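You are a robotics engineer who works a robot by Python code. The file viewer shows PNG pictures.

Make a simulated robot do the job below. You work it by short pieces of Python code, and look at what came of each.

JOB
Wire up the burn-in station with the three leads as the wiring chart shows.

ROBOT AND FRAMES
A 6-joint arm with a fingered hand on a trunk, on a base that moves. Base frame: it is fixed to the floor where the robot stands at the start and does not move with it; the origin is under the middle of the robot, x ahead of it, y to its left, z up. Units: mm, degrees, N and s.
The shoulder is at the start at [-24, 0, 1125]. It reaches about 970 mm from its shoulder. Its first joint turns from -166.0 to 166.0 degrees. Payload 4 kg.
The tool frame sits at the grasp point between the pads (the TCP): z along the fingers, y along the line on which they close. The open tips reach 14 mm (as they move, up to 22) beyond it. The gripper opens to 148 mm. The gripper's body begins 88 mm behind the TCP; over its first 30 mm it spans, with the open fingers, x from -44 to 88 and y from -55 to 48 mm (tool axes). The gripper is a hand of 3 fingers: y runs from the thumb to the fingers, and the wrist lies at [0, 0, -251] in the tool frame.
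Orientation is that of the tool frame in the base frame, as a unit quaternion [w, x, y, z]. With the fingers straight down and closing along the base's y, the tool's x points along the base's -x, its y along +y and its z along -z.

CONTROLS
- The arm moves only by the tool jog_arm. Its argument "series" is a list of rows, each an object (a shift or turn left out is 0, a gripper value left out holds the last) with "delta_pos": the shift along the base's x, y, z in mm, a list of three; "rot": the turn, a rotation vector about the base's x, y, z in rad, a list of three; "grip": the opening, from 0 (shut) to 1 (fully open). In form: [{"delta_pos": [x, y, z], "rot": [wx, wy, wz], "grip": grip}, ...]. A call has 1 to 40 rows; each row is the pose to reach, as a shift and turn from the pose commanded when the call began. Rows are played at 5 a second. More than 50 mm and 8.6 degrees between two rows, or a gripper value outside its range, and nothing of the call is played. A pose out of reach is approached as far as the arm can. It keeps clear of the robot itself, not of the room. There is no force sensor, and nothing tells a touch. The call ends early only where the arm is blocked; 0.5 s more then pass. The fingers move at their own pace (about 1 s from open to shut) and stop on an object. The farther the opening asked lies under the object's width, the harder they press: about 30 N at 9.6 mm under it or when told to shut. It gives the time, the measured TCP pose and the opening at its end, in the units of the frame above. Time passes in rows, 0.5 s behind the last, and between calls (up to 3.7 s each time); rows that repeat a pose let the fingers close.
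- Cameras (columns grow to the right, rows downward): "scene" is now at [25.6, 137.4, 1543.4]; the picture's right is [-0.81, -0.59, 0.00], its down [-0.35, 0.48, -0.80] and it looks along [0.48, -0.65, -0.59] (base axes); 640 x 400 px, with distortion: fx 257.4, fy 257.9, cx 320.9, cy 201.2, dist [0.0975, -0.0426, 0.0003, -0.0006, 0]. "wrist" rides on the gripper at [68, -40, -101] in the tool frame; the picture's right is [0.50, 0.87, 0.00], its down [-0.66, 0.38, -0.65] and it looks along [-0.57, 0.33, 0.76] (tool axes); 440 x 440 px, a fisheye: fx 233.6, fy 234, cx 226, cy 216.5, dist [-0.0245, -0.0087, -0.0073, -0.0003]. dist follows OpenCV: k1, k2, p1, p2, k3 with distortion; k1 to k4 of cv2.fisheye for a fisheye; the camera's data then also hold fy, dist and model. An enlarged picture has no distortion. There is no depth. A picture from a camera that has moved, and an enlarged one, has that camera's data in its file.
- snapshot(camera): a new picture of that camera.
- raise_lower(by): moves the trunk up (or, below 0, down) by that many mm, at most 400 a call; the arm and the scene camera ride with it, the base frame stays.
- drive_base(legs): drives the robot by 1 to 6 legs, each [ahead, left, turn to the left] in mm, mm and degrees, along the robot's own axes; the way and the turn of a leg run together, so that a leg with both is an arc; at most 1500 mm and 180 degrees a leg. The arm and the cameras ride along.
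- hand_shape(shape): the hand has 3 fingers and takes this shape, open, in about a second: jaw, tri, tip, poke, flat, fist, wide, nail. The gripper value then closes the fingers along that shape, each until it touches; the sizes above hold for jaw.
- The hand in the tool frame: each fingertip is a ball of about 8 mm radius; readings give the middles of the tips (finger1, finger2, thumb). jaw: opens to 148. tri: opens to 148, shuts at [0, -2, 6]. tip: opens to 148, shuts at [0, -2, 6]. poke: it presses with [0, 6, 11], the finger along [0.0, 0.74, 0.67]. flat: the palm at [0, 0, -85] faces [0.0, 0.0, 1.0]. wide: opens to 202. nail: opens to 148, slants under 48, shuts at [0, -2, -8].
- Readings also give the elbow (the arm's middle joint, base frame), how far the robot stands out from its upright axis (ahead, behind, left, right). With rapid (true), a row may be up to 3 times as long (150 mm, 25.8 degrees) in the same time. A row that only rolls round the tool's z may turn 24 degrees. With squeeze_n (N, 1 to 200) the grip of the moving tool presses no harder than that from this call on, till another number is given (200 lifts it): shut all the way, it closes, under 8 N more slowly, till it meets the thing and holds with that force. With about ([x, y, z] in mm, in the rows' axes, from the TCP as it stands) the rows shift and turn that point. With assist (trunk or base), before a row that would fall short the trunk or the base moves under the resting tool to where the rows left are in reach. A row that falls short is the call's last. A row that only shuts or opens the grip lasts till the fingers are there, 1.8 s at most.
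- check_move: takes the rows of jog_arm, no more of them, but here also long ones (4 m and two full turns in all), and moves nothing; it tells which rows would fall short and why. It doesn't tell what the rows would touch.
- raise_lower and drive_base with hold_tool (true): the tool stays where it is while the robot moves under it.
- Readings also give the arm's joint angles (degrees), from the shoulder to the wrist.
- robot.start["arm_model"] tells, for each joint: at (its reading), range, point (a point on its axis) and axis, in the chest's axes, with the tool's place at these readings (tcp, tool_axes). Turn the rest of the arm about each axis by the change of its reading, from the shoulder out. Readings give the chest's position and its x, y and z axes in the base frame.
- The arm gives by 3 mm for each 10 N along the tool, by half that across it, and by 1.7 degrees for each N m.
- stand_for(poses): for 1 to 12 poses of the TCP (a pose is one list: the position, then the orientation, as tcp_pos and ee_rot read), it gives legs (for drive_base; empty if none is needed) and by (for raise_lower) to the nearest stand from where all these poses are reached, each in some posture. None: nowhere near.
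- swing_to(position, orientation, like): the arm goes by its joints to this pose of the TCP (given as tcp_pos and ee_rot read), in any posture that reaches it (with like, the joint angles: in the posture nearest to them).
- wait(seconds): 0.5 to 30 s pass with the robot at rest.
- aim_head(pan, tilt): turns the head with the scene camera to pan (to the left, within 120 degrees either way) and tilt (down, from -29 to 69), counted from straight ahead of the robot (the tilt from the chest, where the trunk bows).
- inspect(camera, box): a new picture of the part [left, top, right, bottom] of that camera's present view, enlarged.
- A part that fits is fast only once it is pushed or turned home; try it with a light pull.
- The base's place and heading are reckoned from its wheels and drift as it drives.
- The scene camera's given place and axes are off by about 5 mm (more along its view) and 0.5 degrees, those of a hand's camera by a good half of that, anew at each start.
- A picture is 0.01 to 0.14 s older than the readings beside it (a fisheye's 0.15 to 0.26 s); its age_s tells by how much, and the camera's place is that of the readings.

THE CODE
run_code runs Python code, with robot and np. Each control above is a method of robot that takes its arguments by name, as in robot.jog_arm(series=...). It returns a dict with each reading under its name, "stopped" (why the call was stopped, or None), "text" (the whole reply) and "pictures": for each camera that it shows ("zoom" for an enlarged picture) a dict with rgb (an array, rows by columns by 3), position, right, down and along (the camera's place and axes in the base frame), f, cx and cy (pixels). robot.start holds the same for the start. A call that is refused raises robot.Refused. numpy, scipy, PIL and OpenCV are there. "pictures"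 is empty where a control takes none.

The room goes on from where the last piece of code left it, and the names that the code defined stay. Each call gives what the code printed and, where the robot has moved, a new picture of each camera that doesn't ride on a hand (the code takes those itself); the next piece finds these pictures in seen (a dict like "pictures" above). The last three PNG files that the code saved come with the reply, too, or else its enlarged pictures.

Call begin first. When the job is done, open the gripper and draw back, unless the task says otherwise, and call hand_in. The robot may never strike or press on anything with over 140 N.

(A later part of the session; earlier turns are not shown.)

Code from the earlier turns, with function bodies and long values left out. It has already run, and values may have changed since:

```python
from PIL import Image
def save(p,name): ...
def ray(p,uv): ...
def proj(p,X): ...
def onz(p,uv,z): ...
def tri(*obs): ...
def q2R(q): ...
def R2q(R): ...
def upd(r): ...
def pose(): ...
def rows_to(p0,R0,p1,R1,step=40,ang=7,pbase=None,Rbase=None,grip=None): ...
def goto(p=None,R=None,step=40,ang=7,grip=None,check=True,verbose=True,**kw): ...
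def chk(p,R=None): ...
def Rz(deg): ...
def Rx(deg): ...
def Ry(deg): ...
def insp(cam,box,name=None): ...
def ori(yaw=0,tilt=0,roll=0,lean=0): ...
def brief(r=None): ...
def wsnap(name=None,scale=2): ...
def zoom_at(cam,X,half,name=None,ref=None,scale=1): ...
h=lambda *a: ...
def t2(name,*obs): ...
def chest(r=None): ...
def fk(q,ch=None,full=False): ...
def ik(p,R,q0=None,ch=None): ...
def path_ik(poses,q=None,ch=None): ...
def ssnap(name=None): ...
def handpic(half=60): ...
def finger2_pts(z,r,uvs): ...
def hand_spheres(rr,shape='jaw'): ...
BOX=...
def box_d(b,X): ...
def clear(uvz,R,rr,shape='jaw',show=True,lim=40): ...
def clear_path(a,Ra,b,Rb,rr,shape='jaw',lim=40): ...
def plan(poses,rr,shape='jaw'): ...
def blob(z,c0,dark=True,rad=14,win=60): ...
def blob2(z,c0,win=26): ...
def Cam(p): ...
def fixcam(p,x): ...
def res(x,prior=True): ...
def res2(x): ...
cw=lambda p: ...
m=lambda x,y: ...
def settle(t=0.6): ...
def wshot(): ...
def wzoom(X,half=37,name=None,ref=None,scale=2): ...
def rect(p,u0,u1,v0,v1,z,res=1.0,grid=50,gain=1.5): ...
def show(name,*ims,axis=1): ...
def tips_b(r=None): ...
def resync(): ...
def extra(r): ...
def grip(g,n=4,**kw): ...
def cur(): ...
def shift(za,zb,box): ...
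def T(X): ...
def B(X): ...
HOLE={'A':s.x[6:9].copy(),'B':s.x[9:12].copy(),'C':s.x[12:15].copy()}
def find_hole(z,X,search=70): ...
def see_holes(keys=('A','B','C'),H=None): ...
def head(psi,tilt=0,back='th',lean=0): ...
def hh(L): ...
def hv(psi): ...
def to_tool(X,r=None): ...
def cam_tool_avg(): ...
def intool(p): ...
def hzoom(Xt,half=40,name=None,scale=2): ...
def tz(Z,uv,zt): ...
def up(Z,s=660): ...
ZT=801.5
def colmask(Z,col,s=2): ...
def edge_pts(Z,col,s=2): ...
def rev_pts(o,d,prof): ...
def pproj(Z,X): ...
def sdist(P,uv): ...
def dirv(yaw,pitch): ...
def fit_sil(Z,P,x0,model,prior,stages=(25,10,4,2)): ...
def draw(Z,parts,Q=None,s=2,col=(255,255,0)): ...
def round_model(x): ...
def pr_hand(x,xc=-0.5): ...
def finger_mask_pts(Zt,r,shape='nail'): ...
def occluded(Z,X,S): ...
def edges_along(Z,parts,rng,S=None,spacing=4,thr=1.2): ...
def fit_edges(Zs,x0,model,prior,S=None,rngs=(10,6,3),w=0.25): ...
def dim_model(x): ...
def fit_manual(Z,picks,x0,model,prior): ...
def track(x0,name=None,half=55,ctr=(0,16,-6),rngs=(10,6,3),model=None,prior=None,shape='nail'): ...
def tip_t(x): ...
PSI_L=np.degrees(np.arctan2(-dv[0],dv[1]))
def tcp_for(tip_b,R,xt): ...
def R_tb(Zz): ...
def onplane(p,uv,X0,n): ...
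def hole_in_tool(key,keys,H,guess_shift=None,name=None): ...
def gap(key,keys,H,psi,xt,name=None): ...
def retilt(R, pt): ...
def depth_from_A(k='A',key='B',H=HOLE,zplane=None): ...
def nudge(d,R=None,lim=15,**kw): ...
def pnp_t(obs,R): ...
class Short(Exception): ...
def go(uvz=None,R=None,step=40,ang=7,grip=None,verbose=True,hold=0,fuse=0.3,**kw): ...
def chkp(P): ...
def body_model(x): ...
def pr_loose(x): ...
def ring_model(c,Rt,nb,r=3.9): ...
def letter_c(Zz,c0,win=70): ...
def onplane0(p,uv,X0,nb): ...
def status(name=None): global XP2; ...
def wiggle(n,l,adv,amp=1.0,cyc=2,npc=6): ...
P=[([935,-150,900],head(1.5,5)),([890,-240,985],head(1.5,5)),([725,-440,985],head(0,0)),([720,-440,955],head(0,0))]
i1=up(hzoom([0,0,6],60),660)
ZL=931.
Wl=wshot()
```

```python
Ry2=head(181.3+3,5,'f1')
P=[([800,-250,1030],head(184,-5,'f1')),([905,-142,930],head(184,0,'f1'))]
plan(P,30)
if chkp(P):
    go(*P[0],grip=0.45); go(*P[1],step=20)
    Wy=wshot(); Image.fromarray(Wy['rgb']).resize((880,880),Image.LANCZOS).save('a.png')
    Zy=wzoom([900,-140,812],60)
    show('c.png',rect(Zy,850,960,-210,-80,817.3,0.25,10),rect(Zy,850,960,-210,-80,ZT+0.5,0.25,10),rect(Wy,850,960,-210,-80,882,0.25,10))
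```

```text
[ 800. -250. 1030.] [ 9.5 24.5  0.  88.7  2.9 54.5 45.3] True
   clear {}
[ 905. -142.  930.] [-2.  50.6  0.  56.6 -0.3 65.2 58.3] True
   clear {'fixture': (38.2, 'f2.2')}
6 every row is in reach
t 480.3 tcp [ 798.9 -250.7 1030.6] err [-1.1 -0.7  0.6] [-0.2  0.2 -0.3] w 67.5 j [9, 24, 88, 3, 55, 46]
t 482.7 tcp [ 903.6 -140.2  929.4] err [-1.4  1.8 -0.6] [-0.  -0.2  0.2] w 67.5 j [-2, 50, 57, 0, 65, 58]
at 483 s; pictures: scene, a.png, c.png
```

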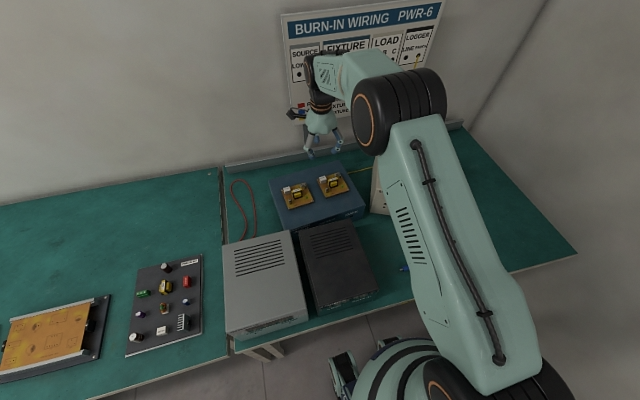

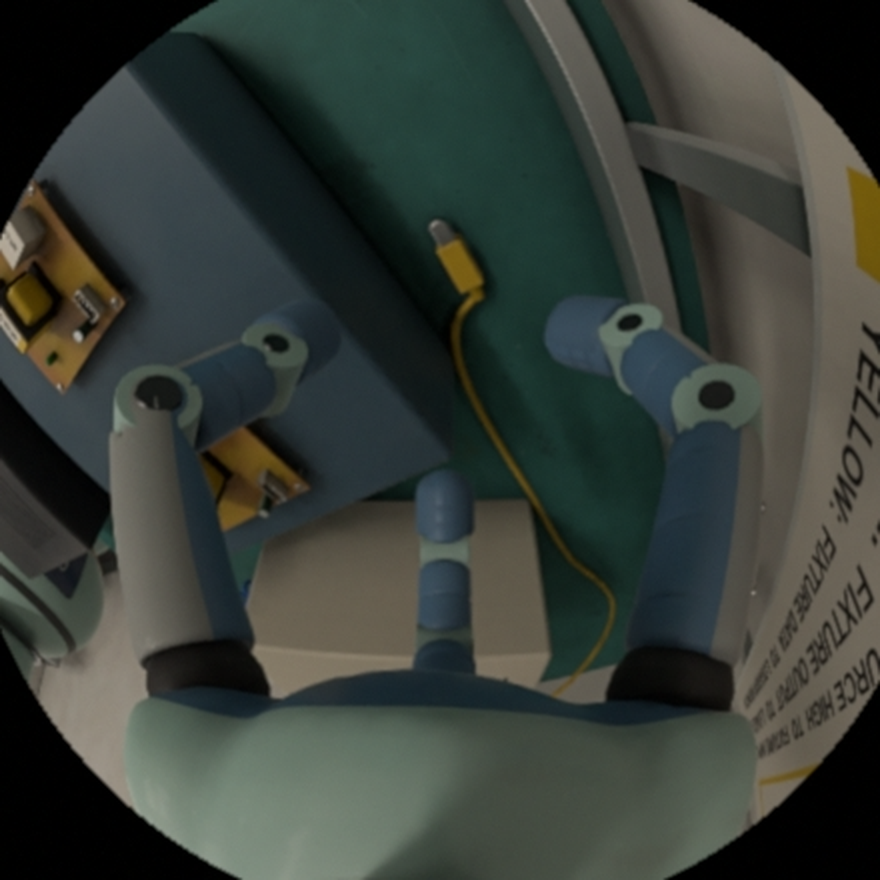

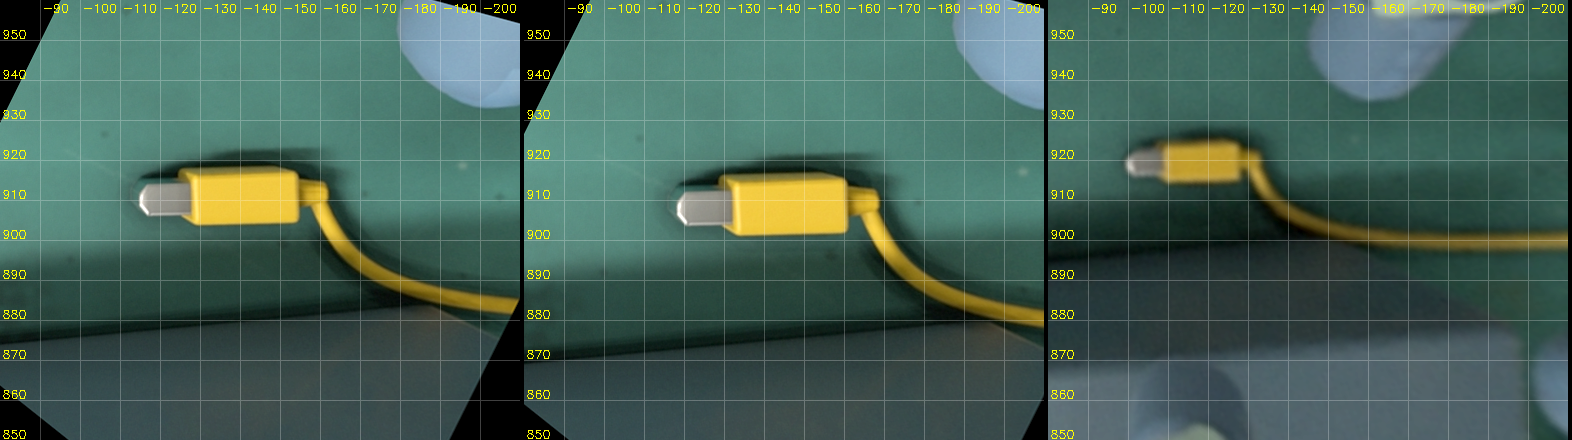

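```python
BOX['fixture']=dict(c=[768,-83],yaw=5.5,size=[200,252],top=882)
Rr=head(181.5,0,'f1')
grip(0,6,squeeze_n=20)
clear([913,-141.5,829],Rr,6)
go([913,-141.5,850],Rr,step=12,hold=1)
go([913,-141.5,836],step=5,hold=1)
z1=zoom_at('scene',[915,-141,820],27,None)
ims=[]
for z in (832,830):
    r=go([913,-141.5,z],step=2,fuse=0,hold=1); print(r['fingertips'])
settle(); ims.append(up(hzoom([0,0,15],60),440))
for du in (8,15,23):
    r=go([913+du,-141.5,830],step=2,fuse=0,hold=1); settle(); ims.append(up(hzoom([0,0,15],60),440))
Image.fromarray(np.vstack([np.hstack(ims[:2]),np.hstack(ims[2:])])).save('a.png')
```

```text
w 0.2 [[3.5, 5.1, 5.6], [-5.5, 3.3, 6.3], [-0.5, -5.0, 5.9]] tcp [ 903.5 -140.6  929.7]
{'fixture': (8.0, 'f2.0'), 'rail': (35.9, 'f1.0'), 'table': (12.2, 'f1.2'), 'chart': (31.9, 'cam')}
t 490.0 tcp [ 913.4 -142.3  849.6] err [ 0.4 -0.8 -0.4] [-0.2  0.1  0.1] w 0.2 j [-2, 59, 54, 0, 60, 61]
t 491.2 tcp [ 911.8 -141.7  836.9] err [-1.2 -0.2  0.9] [ 0.  -0.   0.1] w 0.2 j [-2, 60, 53, 0, 59, 61]
t 492.2 tcp [ 914.1 -143.   832. ] err [ 1.1 -1.5  0. ] [ 0.  -0.   0.1] w 0.2 j [-2, 61, 53, 0, 59, 61]
[[3.5, 5.1, 5.6], [-5.7, 4.1, 5.9], [-0.5, -5.0, 5.9]]
t 492.7 tcp [ 914.7 -142.1  830.9] err [ 1.7 -0.6  0.9] [ 0.  -0.   0.1] w 0.2 j [-2, 61, 53, 0, 59, 61]
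[[3.5, 5.1, 5.6], [-5.7, 4.1, 5.9], [-0.5, -5.0, 5.9]]
t 494.5 tcp [ 922.7 -142.4  830.3] err [ 1.7 -0.9  0.3] [ 0.  -0.   0.1] w 0.2 j [-2, 63, 49, 0, 61, 60]
t 496.1 tcp [ 930.  -142.2  829.8] err [ 2.  -0.7 -0.2] [ 0.  -0.   0.1] w 0.2 j [-2, 64, 45, 0, 63, 60]
t 497.9 tcp [ 935.6 -140.8  830.8] err [-0.4  0.7  0.8] [ 0.  -0.   0.1] w 0.2 j [-2, 67, 40, 0, 66, 60]
at 499 s; pictures: scene, a.png
```

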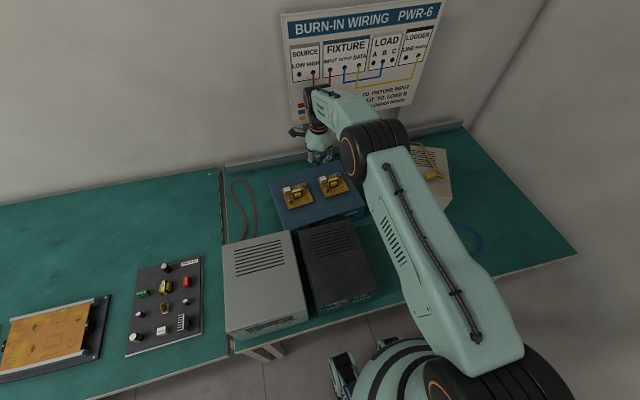

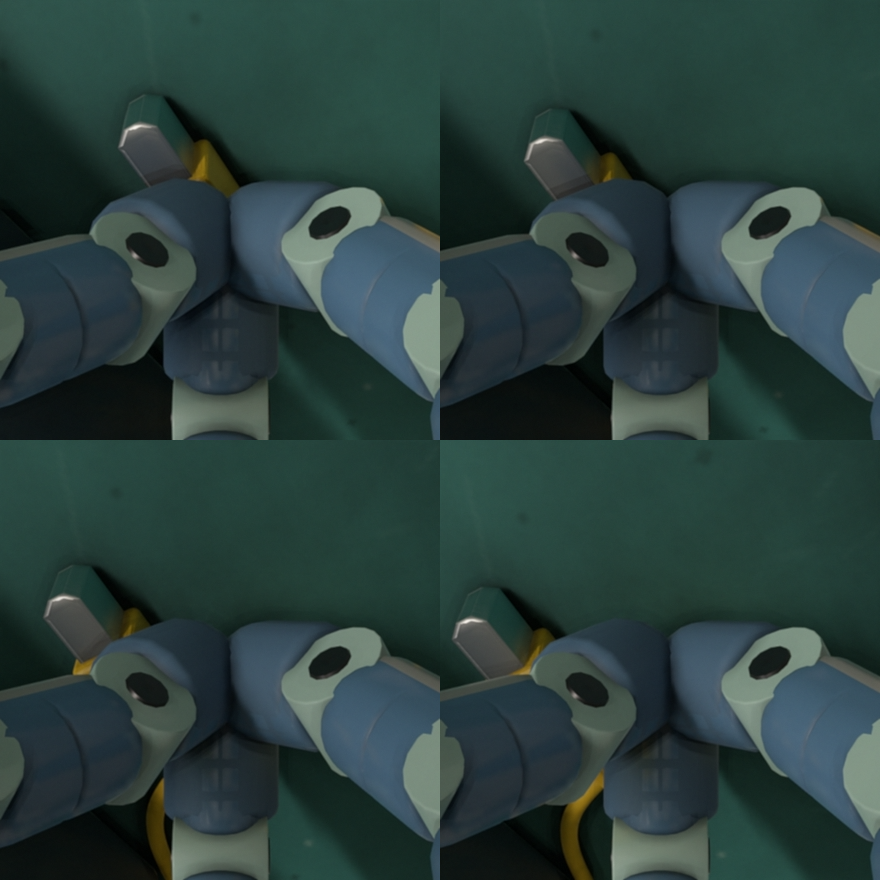

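```python
go([936,-141.5,835],step=3,fuse=0); go([912,-141.5,835],step=5,fuse=0,hold=1)
ims=[]
for z in (830,828,826):
    r=go([912,-141.5,z],step=2,fuse=0,hold=1); print(r['fingertips'])
    if T(r['tcp_pos'])[2]-z>1.8: break
settle(); ims.append(up(hzoom([0,0,15],60),440))
for du in (7,14,22):
    r=go([912+du,-141.5,z],step=2,fuse=0,hold=1); settle(); ims.append(up(hzoom([0,0,15],60),440))
Image.fromarray(np.vstack([np.hstack(ims[:2]),np.hstack(ims[2:])])).save('a.png')
```

```text
t 499.2 tcp [ 937.2 -143.5  836. ] err [ 1.2 -2.   1. ] [ 0.  -0.   0.1] w 0.2 j [-2, 66, 41, 0, 66, 60]
t 500.6 tcp [ 913.7 -141.5  835.3] err [ 1.7 -0.   0.3] [-0.  -0.2  0.2] w 0.2 j [-2, 60, 54, 0, 59, 61]
t 501.5 tcp [ 913.4 -141.4  831.5] err [1.4 0.1 1.5] [-0.1 -0.1  0.2] w 0.2 j [-2, 61, 53, 0, 58, 61]
[[3.5, 5.1, 5.6], [-5.7, 4.1, 5.9], [-0.5, -5.0, 5.9]]
t 502.4 tcp [ 913.5 -140.9  831.3] err [1.5 0.6 3.3] [-0.  -0.2  0.2] w 0.2 j [-2, 61, 53, 0, 58, 61]
[[2.8, 5.4, 7.0], [-6.7, 3.9, 5.7], [-0.5, -5.0, 5.9]]
t 504.1 tcp [ 919.5 -142.   829.8] err [ 0.5 -0.5  1.8] [-0.1 -0.1  0.2] w 0.2 j [-2, 62, 50, 0, 60, 61]
t 505.9 tcp [ 926.4 -141.4  829.8] err [0.4 0.1 1.8] [-0.  -0.2  0.2] w 0.2 j [-2, 64, 46, 0, 62, 60]
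t 507.8 tcp [ 936.3 -142.3  826.5] err [ 2.3 -0.8 -1.5] [-0.1 -0.1  0.2] w 0.2 j [-2, 66, 41, 0, 65, 60]
at 508 s; pictures: scene, a.png
```

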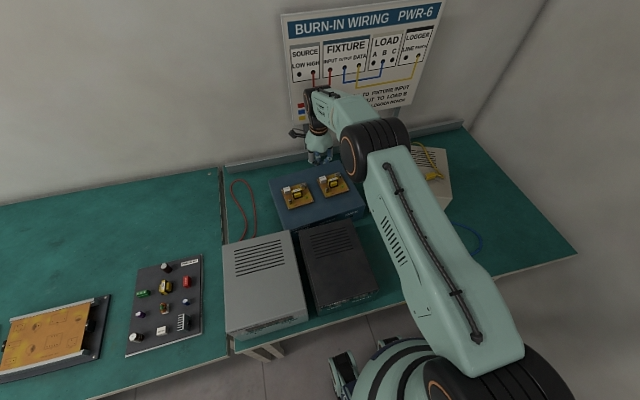

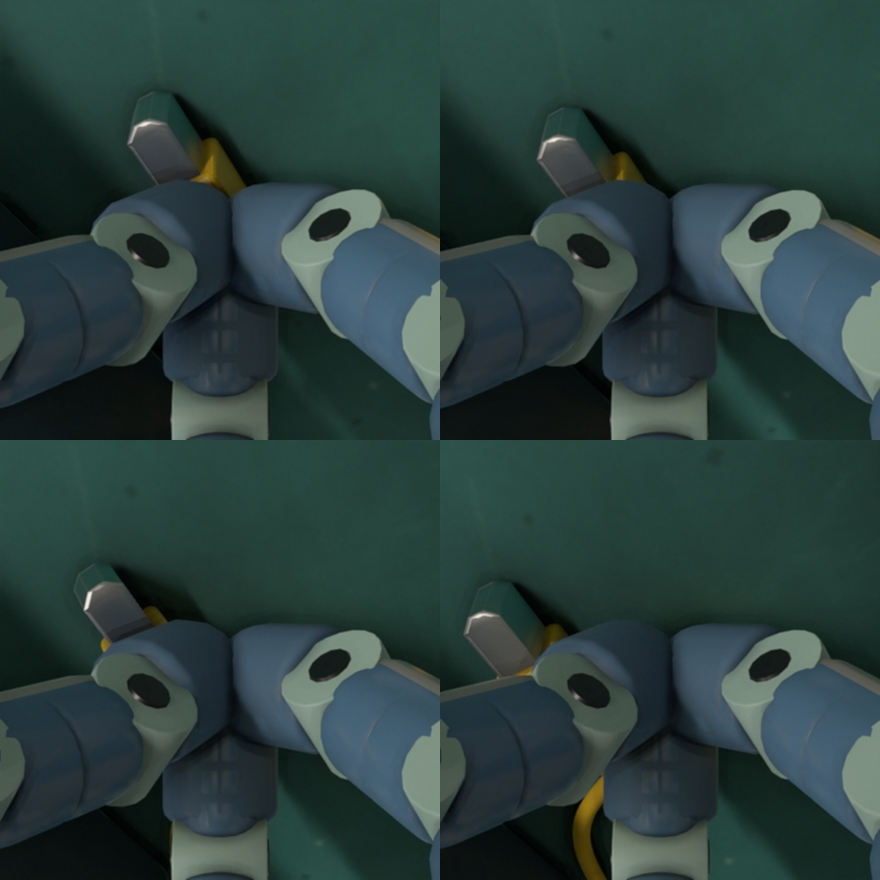

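```python
go([934,-141.5,836],step=3,fuse=0); go([910,-141.5,836],step=5,fuse=0,hold=1)
ims=[]
for z in (829,826,824):
    r=go([910,-141.5,z],step=2,fuse=0,hold=1); print(r['fingertips'])
settle(); ims.append(up(hzoom([0,0,15],60),440))
for du in (6,12,18):
    r=go([910+du,-141.5,z],step=2,fuse=0,hold=1); settle(); ims.append(up(hzoom([0,0,15],60),440))
Image.fromarray(np.vstack([np.hstack(ims[:2]),np.hstack(ims[2:])])).save('a.png')
```

```text
t 509.3 tcp [ 935.5 -140.8  835.5] err [ 1.5  0.7 -0.5] [-0.1 -0.1  0.2] w 0.2 j [-2, 66, 42, 0, 65, 61]
t 510.8 tcp [ 910.9 -141.3  834.8] err [ 0.9  0.2 -1.2] [-0.1 -0.1  0.2] w 0.2 j [-2, 60, 54, 0, 58, 61]
t 511.8 tcp [ 911.2 -142.1  830.4] err [ 1.2 -0.6  1.4] [-0.  -0.2  0.2] w 0.2 j [-2, 60, 54, 0, 58, 61]
[[4.0, 5.0, 5.8], [-6.7, 3.9, 5.7], [0.1, -4.0, 6.6]]
t 512.5 tcp [ 911.6 -142.1  830. ] err [ 1.6 -0.6  4. ] [ 0.  -0.3  0.2] w 0.2 j [-2, 60, 54, 0, 58, 61]
[[2.4, 5.4, 5.3], [-6.4, 3.3, 5.2], [0.1, -5.4, 6.1]]
t 513.0 tcp [ 911.6 -142.1  829.9] err [ 1.6 -0.6  5.9] [ 0.1 -0.2  0.2] w 0.2 j [-2, 60, 54, 0, 58, 61]
[[2.4, 5.4, 5.3], [-6.4, 3.3, 5.2], [-0.4, -3.3, 6.1]]
t 514.5 tcp [ 915.9 -141.3  829.8] err [-0.1  0.2  5.8] [ 0.1 -0.1  0.3] w 0.2 j [-2, 62, 51, 0, 59, 60]
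t 516.4 tcp [ 922.4 -142.7  829.7] err [ 0.4 -1.2  5.7] [ 0.  -0.   0.2] w 0.2 j [-2, 63, 48, 0, 61, 60]
t 518.1 tcp [ 930.9 -140.7  829.8] err [2.9 0.8 5.8] [-0.  -0.2  0.2] w 0.2 j [-2, 65, 45, 0, 63, 60]
at 519 s; pictures: scene, a.png
```

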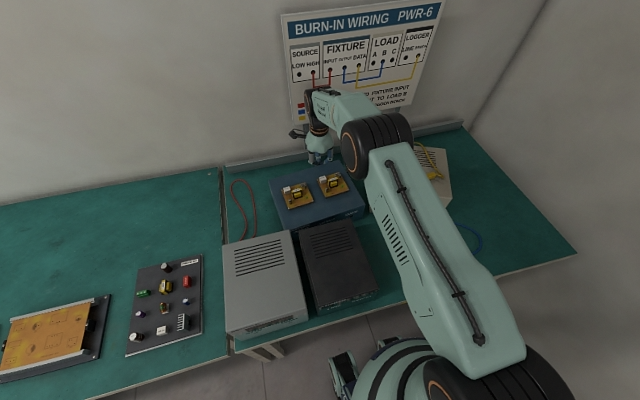

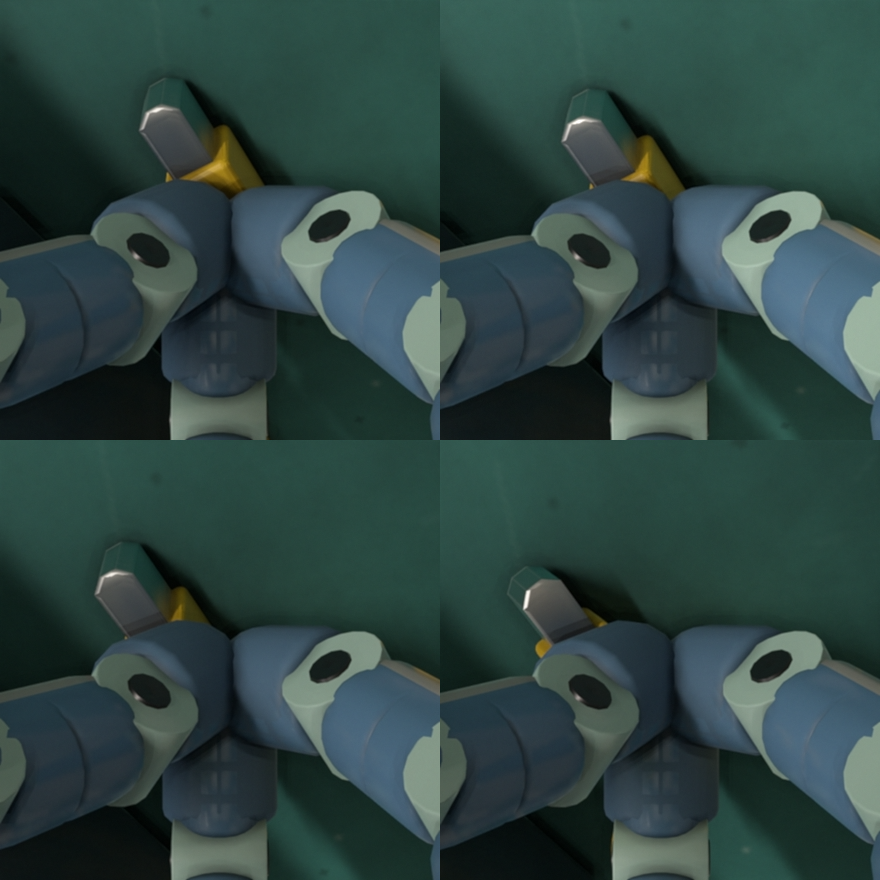

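```python
go([928,-141.5,833],step=1.5,fuse=0); go([925,-141.5,870],step=8,hold=1)
Ry2=head(184,7,'f1')
go([915,-141.5,880],Ry2,grip=0.3,step=8,hold=4)
settle(); Zy=wzoom([905,-140,812],50,'a.png')
show('c.png',rect(Zy,850,960,-210,-80,817,0.25,10),rect(Zy,850,960,-210,-80,ZT+0.5,0.25,10))
```

```text
t 520.4 tcp [ 928.8 -141.1  832.8] err [ 0.8  0.4 -0.2] [ 0.  -0.   0.2] w 0.2 j [-2, 64, 46, 0, 63, 61]
t 521.8 tcp [ 927.3 -143.2  869.5] err [ 2.3 -1.7 -0.5] [ 0.1 -0.1  0.2] w 0.2 j [-2, 60, 47, 0, 65, 60]
t 523.0 tcp [ 914.4 -141.2  880.1] err [-0.6  0.3  0.1] [-0.2  0.  -0.1] w 44.0 j [-2, 65, 35, -1, 79, 59]
at 524 s; pictures: scene, a.png, c.png
```

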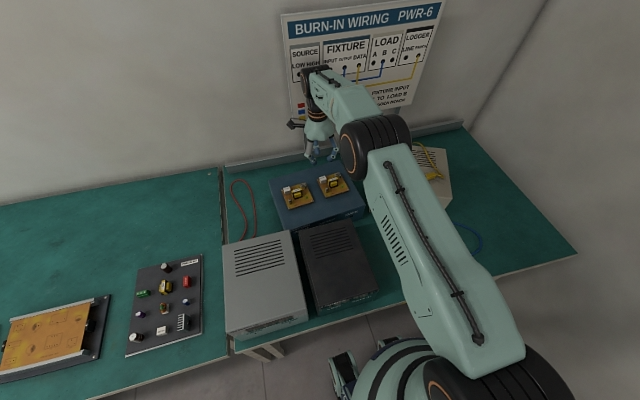

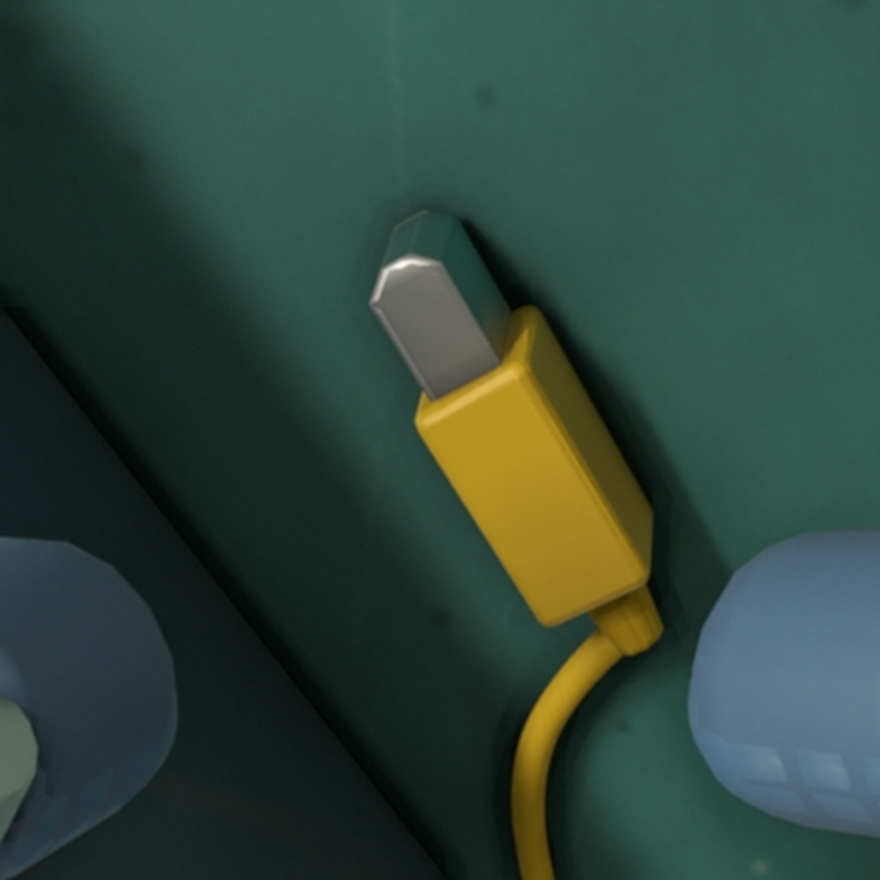

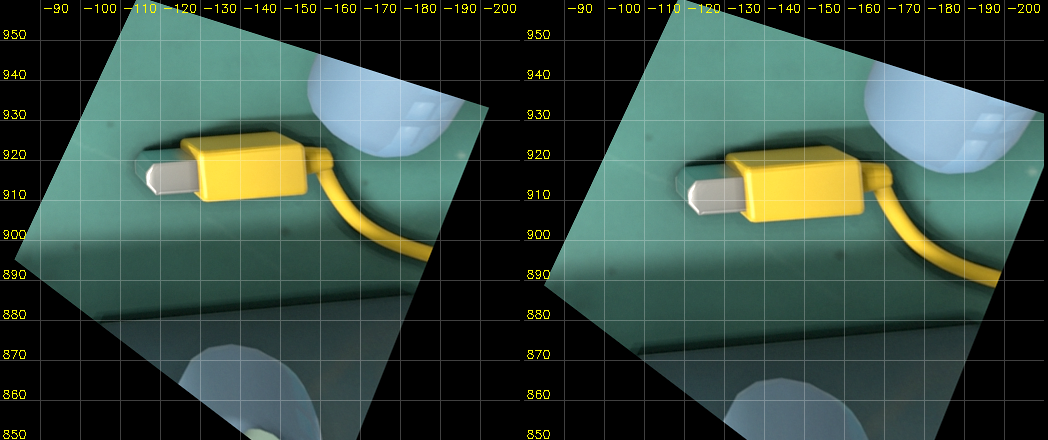

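```python
Ry2=head(184,3.5,'f1'); tg=np.array([912,-143,816.5]); clear(tg,Ry2,23)
go([tg[0]+2,tg[1],850],Ry2,grip=0.2,step=8,hold=3)
go([tg[0],tg[1],826],step=5,hold=1); settle(); i0=up(hzoom([0,0,10],60),440)
r=go(tg,step=3,fuse=0,hold=1); print(r['fingertips'])
assert T(r['tcp_pos'])[2]<819
r=grip(0,6,squeeze_n=6)
settle(); i1=up(hzoom([0,0,6],60),440)
r=go([tg[0]+4,tg[1],835],step=5,fuse=0,hold=1); print(r['fingertips'])
settle(); i2=up(hzoom([0,0,6],60),440)
show('a.png',i0,i1,i2)
```

```text
{'fixture': (5.1, 'f2.0'), 'rail': (18.9, 'f1.0'), 'table': (-1.7, 'f1.2'), 'chart': (23.4, 'wrist')}
t 525.1 tcp [ 914.4 -143.9  849.6] err [ 0.4 -0.9 -0.4] [ 0.2 -0.1  0. ] w 28.9 j [-2, 63, 46, 0, 68, 58]
t 526.4 tcp [ 911.7 -143.   824.9] err [-0.3 -0.  -1.1] [0.2 0.1 0. ] w 28.9 j [-2, 64, 46, 0, 65, 58]
t 528.1 tcp [ 914.  -142.6  816.9] err [2.  0.4 0.4] [ 0.1 -0.1  0. ] w 28.9 j [-2, 65, 46, 0, 65, 58]
[[20.0, 11.2, 6.2], [-19.5, 11.5, 6.2], [0.9, -23.4, 5.7]]
w 17.0 [[15.0, 8.3, 5.9], [-9.0, 5.2, 3.9], [-0.5, -14.1, 5.1]] tcp [ 913.7 -142.6  816.9]
t 532.2 tcp [ 915.8 -142.   834.9] err [-0.2  1.  -0.1] [0.1 0.1 0. ] w 17.0 j [-2, 64, 44, 0, 67, 58]
[[16.2, 9.5, 5.7], [-10.4, 6.0, 4.1], [-0.5, -14.1, 5.1]]
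at 533 s; pictures: scene, a.png
```

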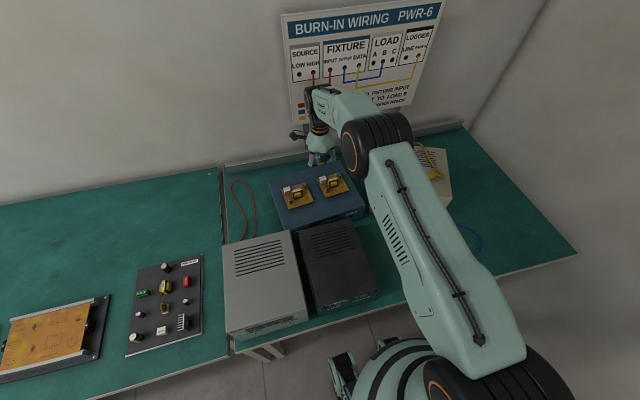

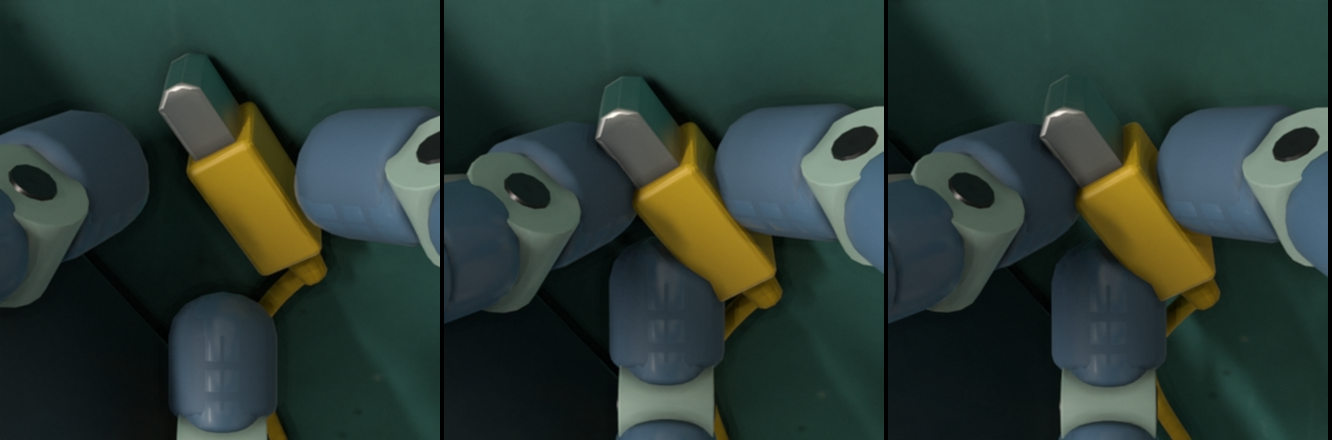

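```python
P=[([925,-150,900],head(184,0,'f1')),([900,-220,990],head(184,0,'f1')),([760,-330,990],head(184,3.5,'f1')),([757,-330,955],head(184,3.5,'f1'))]
plan(P,16)
if chkp(P):
    for a in P: go(*a,step=12)
    for z in (948,946,944,942):
        r=go([757,-330,z],step=3,fuse=0,hold=1)
        if T(r['tcp_pos'])[2]-z>2.0: break
    go([757,-330,T(r['tcp_pos'])[2]],step=3,fuse=0)
    grip(0.2,4)
    go([757,-330,975],step=6,hold=1)
    go([720,-370,1030],head(0,0),step=15,grip=0.8,hold=2)
    Wl=wshot(); Image.fromarray(Wl['rgb']).resize((880,880),Image.LANCZOS).save('a.png')
    show('b.png',rect(Wl,620,900,-530,-250,ZL+15,0.4,20))
```

```text
[ 925. -150.  900.] [-1.2 57.3  0.  47.9 -0.2 67.2 57.5] True
   clear {'fixture': (11.2, 'f2.0'), 'rail': (27.7, 'f1.1'), 'table': (17.0, 'f1.2'), 'chart': (19.2, 'wrist')}
[ 900. -220.  990.] [ 4.9 46.5  0.  54.3  0.7 71.5 51.1] True
   clear {'fixture': (33.3, 'f2.2'), 'chart': (21.9, 'cam')}
[ 760. -330.  990.] [17.5 29.6  0.  87.2  1.2 59.2 38.1] True
   clear {}
[ 757. -330.  955.] [17.5 31.9  0.  89.5  1.2 54.6 38. ] True
   clear {'load': (7.7, 'f1.2')}
6 every row is in reach
t 534.4 tcp [ 925.  -149.2  899.6] err [-0.   0.8 -0.4] [ 0.2 -0.  -0.1] w 16.4 j [-1, 57, 48, 0, 67, 58]
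t 536.8 tcp [ 902.4 -219.2  991.2] err [2.4 0.8 1.2] [-0.2 -0.1 -0.1] w 16.4 j [5, 47, 54, 0, 72, 52]
t 540.2 tcp [ 758.1 -330.2  990.7] err [-1.9 -0.2  0.7] [-0.2 -0.1 -0.1] w 16.3 j [17, 29, 88, 1, 59, 38]
t 541.3 tcp [ 758.4 -329.2  956.1] err [1.4 0.8 1.1] [-0.3 -0.   0.1] w 16.3 j [17, 32, 90, 1, 54, 38]
t 542.2 tcp [ 757.7 -329.4  947.4] err [ 0.7  0.6 -0.6] [-0.2 -0.   0. ] w 16.3 j [17, 32, 90, 1, 54, 38]
t 542.8 tcp [ 758.1 -329.4  945.7] err [ 1.1  0.6 -0.3] [-0.2 -0.   0. ] w 16.3 j [17, 33, 90, 1, 53, 38]
t 543.2 tcp [ 758.2 -329.3  945.3] err [1.2 0.7 1.3] [-0.2 -0.3  0. ] w 16.5 j [17, 33, 90, 1, 53, 38]
t 543.7 tcp [ 758.1 -330.2  945.2] err [ 1.1 -0.2  3.2] [-0.1 -0.4  0. ] w 16.8 j [17, 33, 90, 1, 53, 38]
t 544.2 tcp [ 758.  -330.7  945.4] err [ 1.  -0.7  0.2] [-0.2 -0.3  0. ] w 16.8 j [17, 33, 90, 1, 53, 38]
w 31.6 [[22.3, 12.5, 5.6], [-19.4, 10.7, 4.8], [0.1, -22.5, 6.3]] tcp [ 758.9 -330.7  946.6]
t 547.2 tcp [ 757.7 -330.2  974.1] err [ 0.7 -0.2 -0.9] [-0.2 -0.  -0.1] w 29.4 j [18, 30, 89, 1, 57, 38]
t 549.5 tcp [ 718.9 -371.  1029. ] err [-1.1 -1.  -1. ] [-0.2 -0.   0.1] w 116.9 j [24, 22, 94, 4, 57, -26]
at 550 s; pictures: scene, a.png, b.png
```

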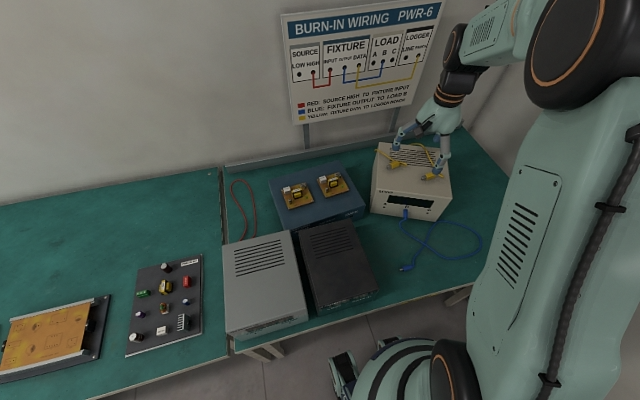

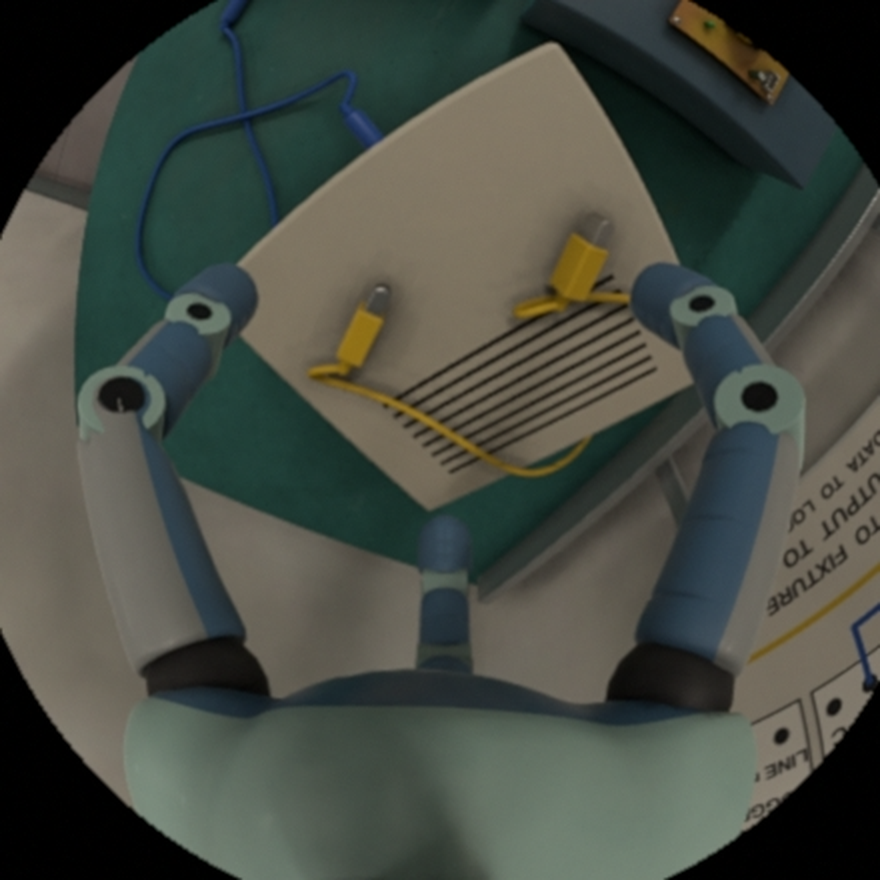

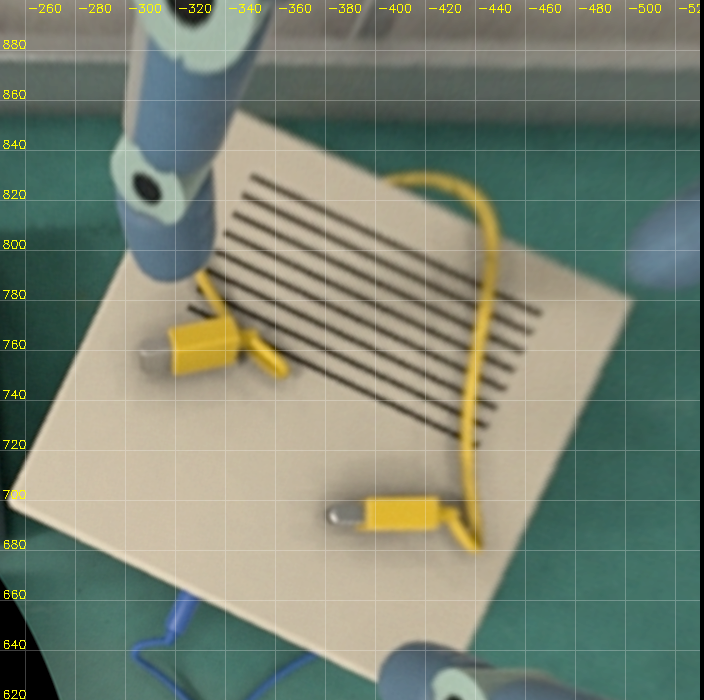

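```python
Za_=wzoom([762,-335,940],45,'a.png')
z=zoom_at('scene',[760,-350,940],40,'b.png',None,2)
go([735,-345,1000],head(-60,0),step=15,hold=1); settle()
Zb_=wzoom([762,-335,940],55,'c.png')
```

```text
t 552.3 tcp [ 735.9 -345.7 1000.6] err [ 0.9 -0.7  0.6] [0.2 0.1 0.1] w 116.9 j [21, 24, 95, 4, 54, 38]
at 553 s; pictures: scene, a.png, b.png, c.png
```

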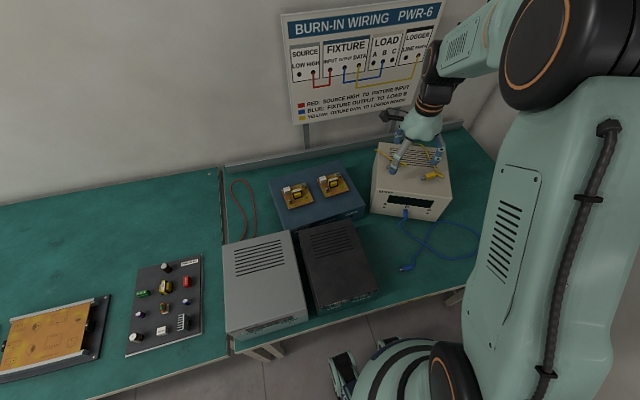

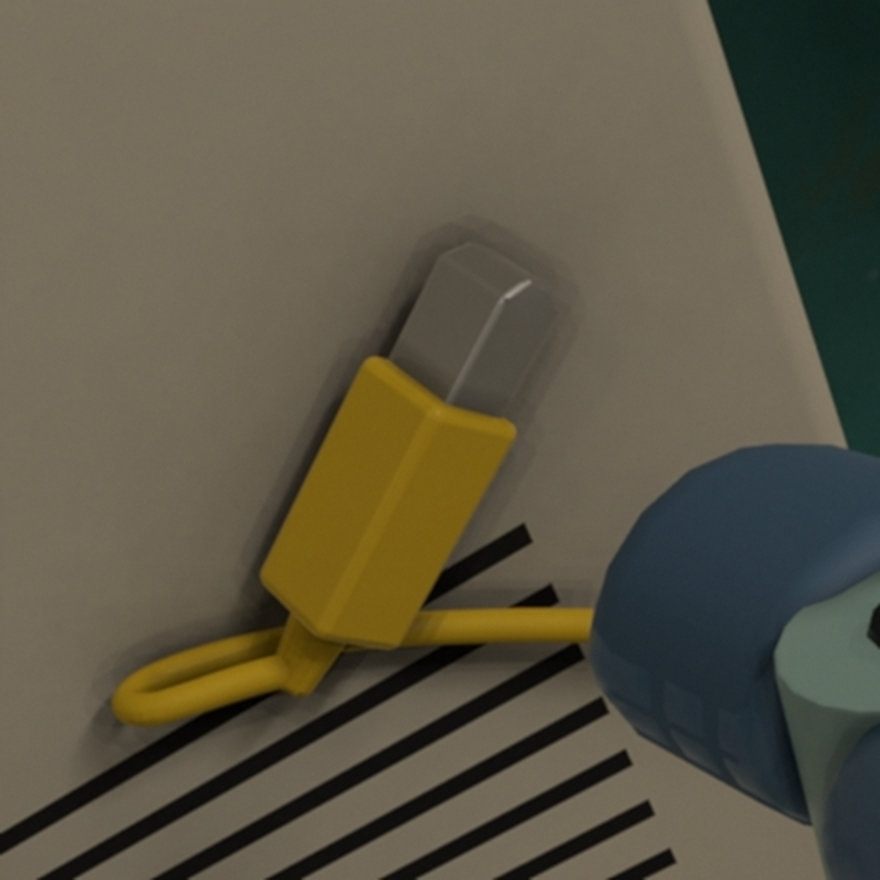

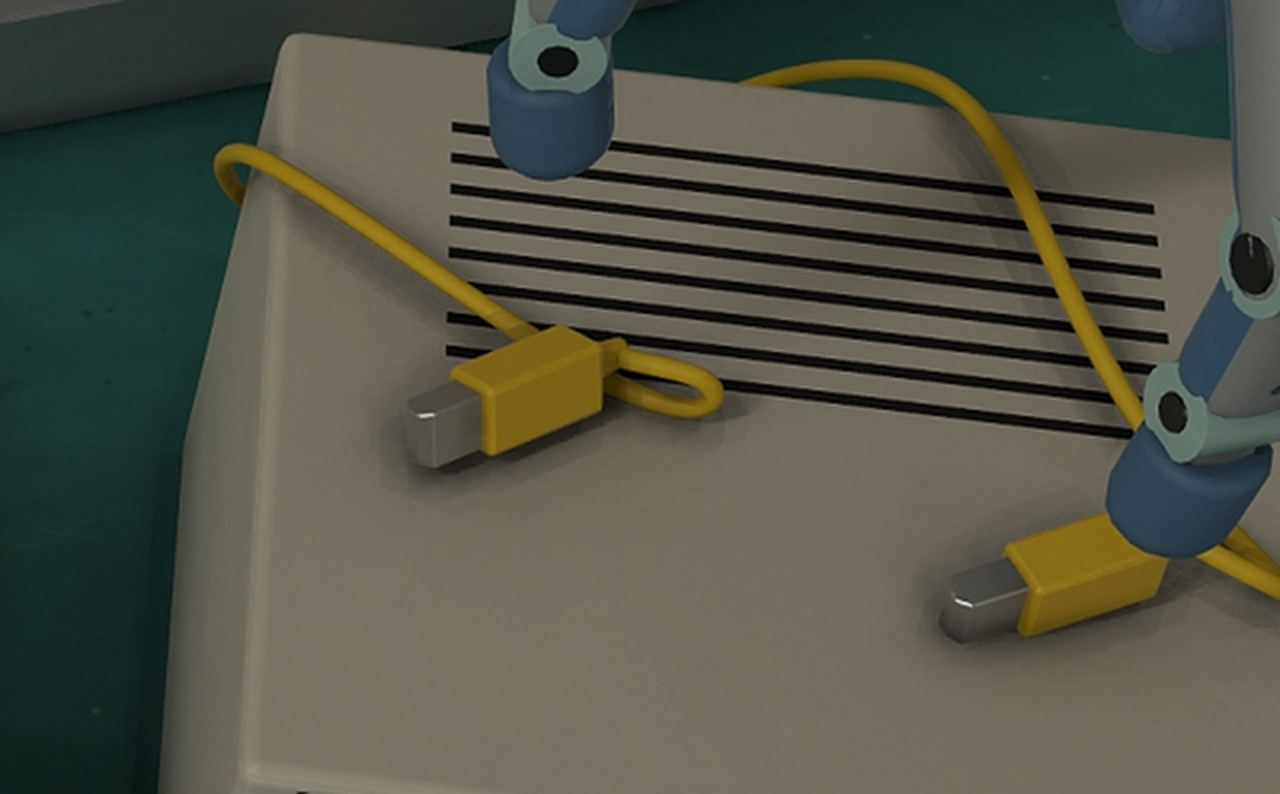

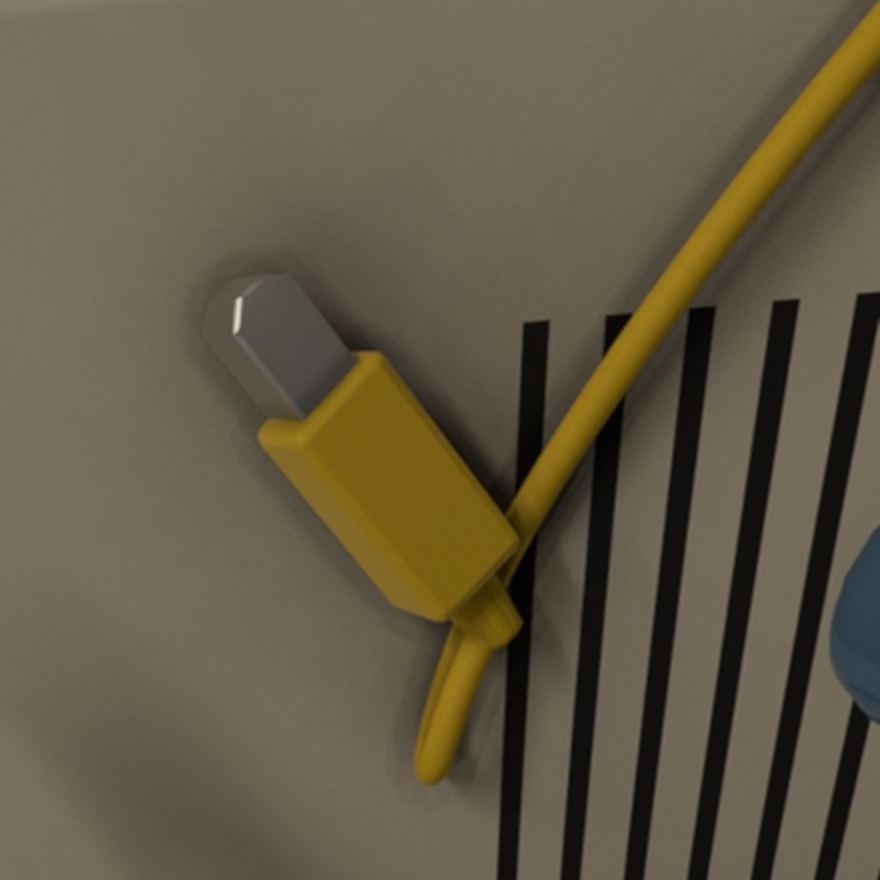

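```python
Rr=head(0,0)
go([775,-414,1000],Rr,step=15,grip=1,hold=2); go([775,-414,975],step=8,hold=1); settle()
Zy=wzoom([695,-414,940],45,'a.png')
show('b.png',rect(Zy,660,730,-460,-370,ZL+15.3,0.15,10)); print(tips_b())
```

```text
t 555.1 tcp [ 774.4 -414.  1000.2] err [-0.6  0.   0.2] [0.1 0.1 0.1] w 147.8 j [26, 34, 79, 4, 61, -28]
t 556.3 tcp [ 774.9 -415.2  974.6] err [-0.1 -1.2 -0.4] [0.  0.1 0.1] w 147.8 j [26, 35, 80, 4, 58, -28]
[[ 816.  -343.6  969.5]
 [ 816.7 -486.5  968.3]
 [ 693.2 -415.1  968.9]]
at 557 s; pictures: scene, a.png, b.png
```

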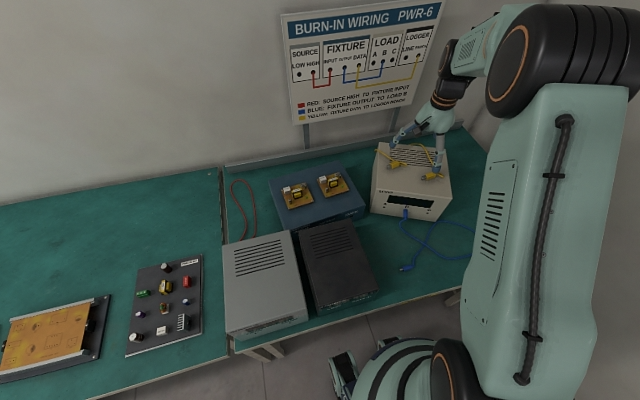

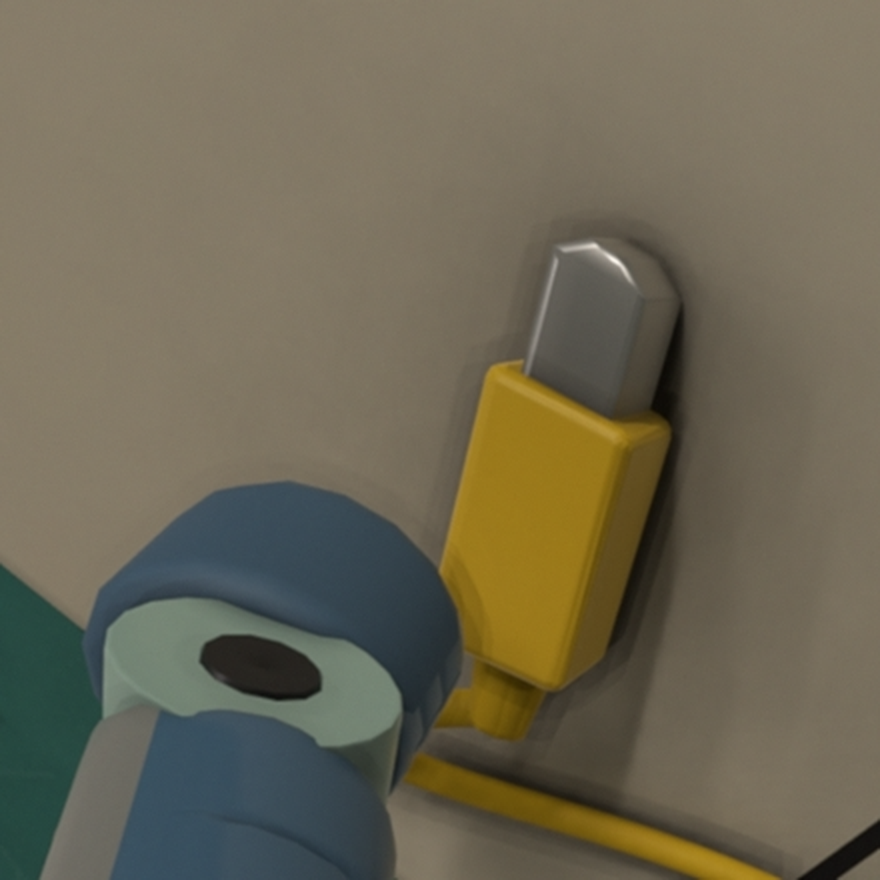

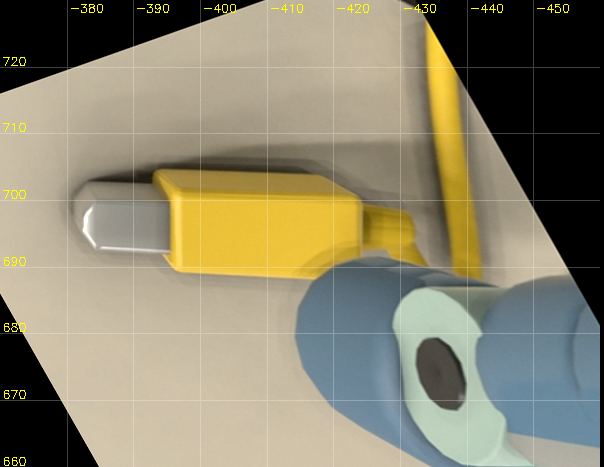

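```python
c=np.array([776.5,-409.5,0])
go([c[0],c[1],965],step=4,hold=1)
ims=[]
for z in (961,959,957.5,956):
    r=go([c[0],c[1],z],step=2,fuse=0,hold=1); print(r['fingertips'][2])
    if T(r['tcp_pos'])[2]-z+(6-r['fingertips'][2][2])>2.2: break
Sx=ssnap()
def sz(X,half=27,s=440): return up(zoom_at('scene',X,half,None,Sx),s)
ims.append(sz([700,-410,940],27,640))
for du in (7,14,21):
    r=go([c[0]+du,c[1],z],step=2,fuse=0,hold=1); settle(); ims.append(sz([700,-410,940],27,640))
Image.fromarray(np.vstack([np.hstack(ims[:2]),np.hstack(ims[2:])])).save('a.png')
```

```text
t 557.9 tcp [ 777.9 -408.1  963.9] err [ 1.4  1.4 -1.1] [0.  0.  0.1] w 147.8 j [25, 36, 80, 4, 57, -27]
t 558.8 tcp [ 776.7 -409.1  960.4] err [ 0.2  0.4 -0.6] [0. 0. 0.] w 147.8 j [25, 36, 81, 4, 56, -27]
[0.3, -81.7, 6.0]
t 559.5 tcp [ 776.  -409.2  959.1] err [-0.5  0.3  0.1] [0. 0. 0.] w 147.8 j [25, 36, 81, 4, 56, -27]
[0.3, -81.7, 6.0]
t 560.2 tcp [ 776.1 -409.3  958.2] err [-0.4  0.2  0.7] [0.1 0.1 0. ] w 147.8 j [25, 36, 81, 4, 56, -27]
[0.3, -81.7, 6.0]
t 560.9 tcp [ 776.8 -409.7  956.5] err [ 0.3 -0.2  0.5] [ 0.2  0.2 -0. ] w 146.8 j [25, 37, 81, 4, 56, -27]
[0.3, -81.7, 6.0]
t 562.9 tcp [ 782.8 -409.5  956. ] err [-0.7 -0.   0. ] [0.1 0.4 0. ] w 147.5 j [25, 38, 79, 4, 57, -26]
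t 565.2 tcp [ 789.9 -409.4  956.8] err [-0.6  0.1  0.8] [0.1 0.4 0. ] w 147.5 j [24, 38, 77, 4, 58, -26]
t 567.7 tcp [ 796.3 -409.8  956.5] err [-1.2 -0.3  0.5] [ 0.   0.4 -0. ] w 147.3 j [24, 40, 75, 4, 59, -26]
at 569 s; pictures: scene, a.png
```

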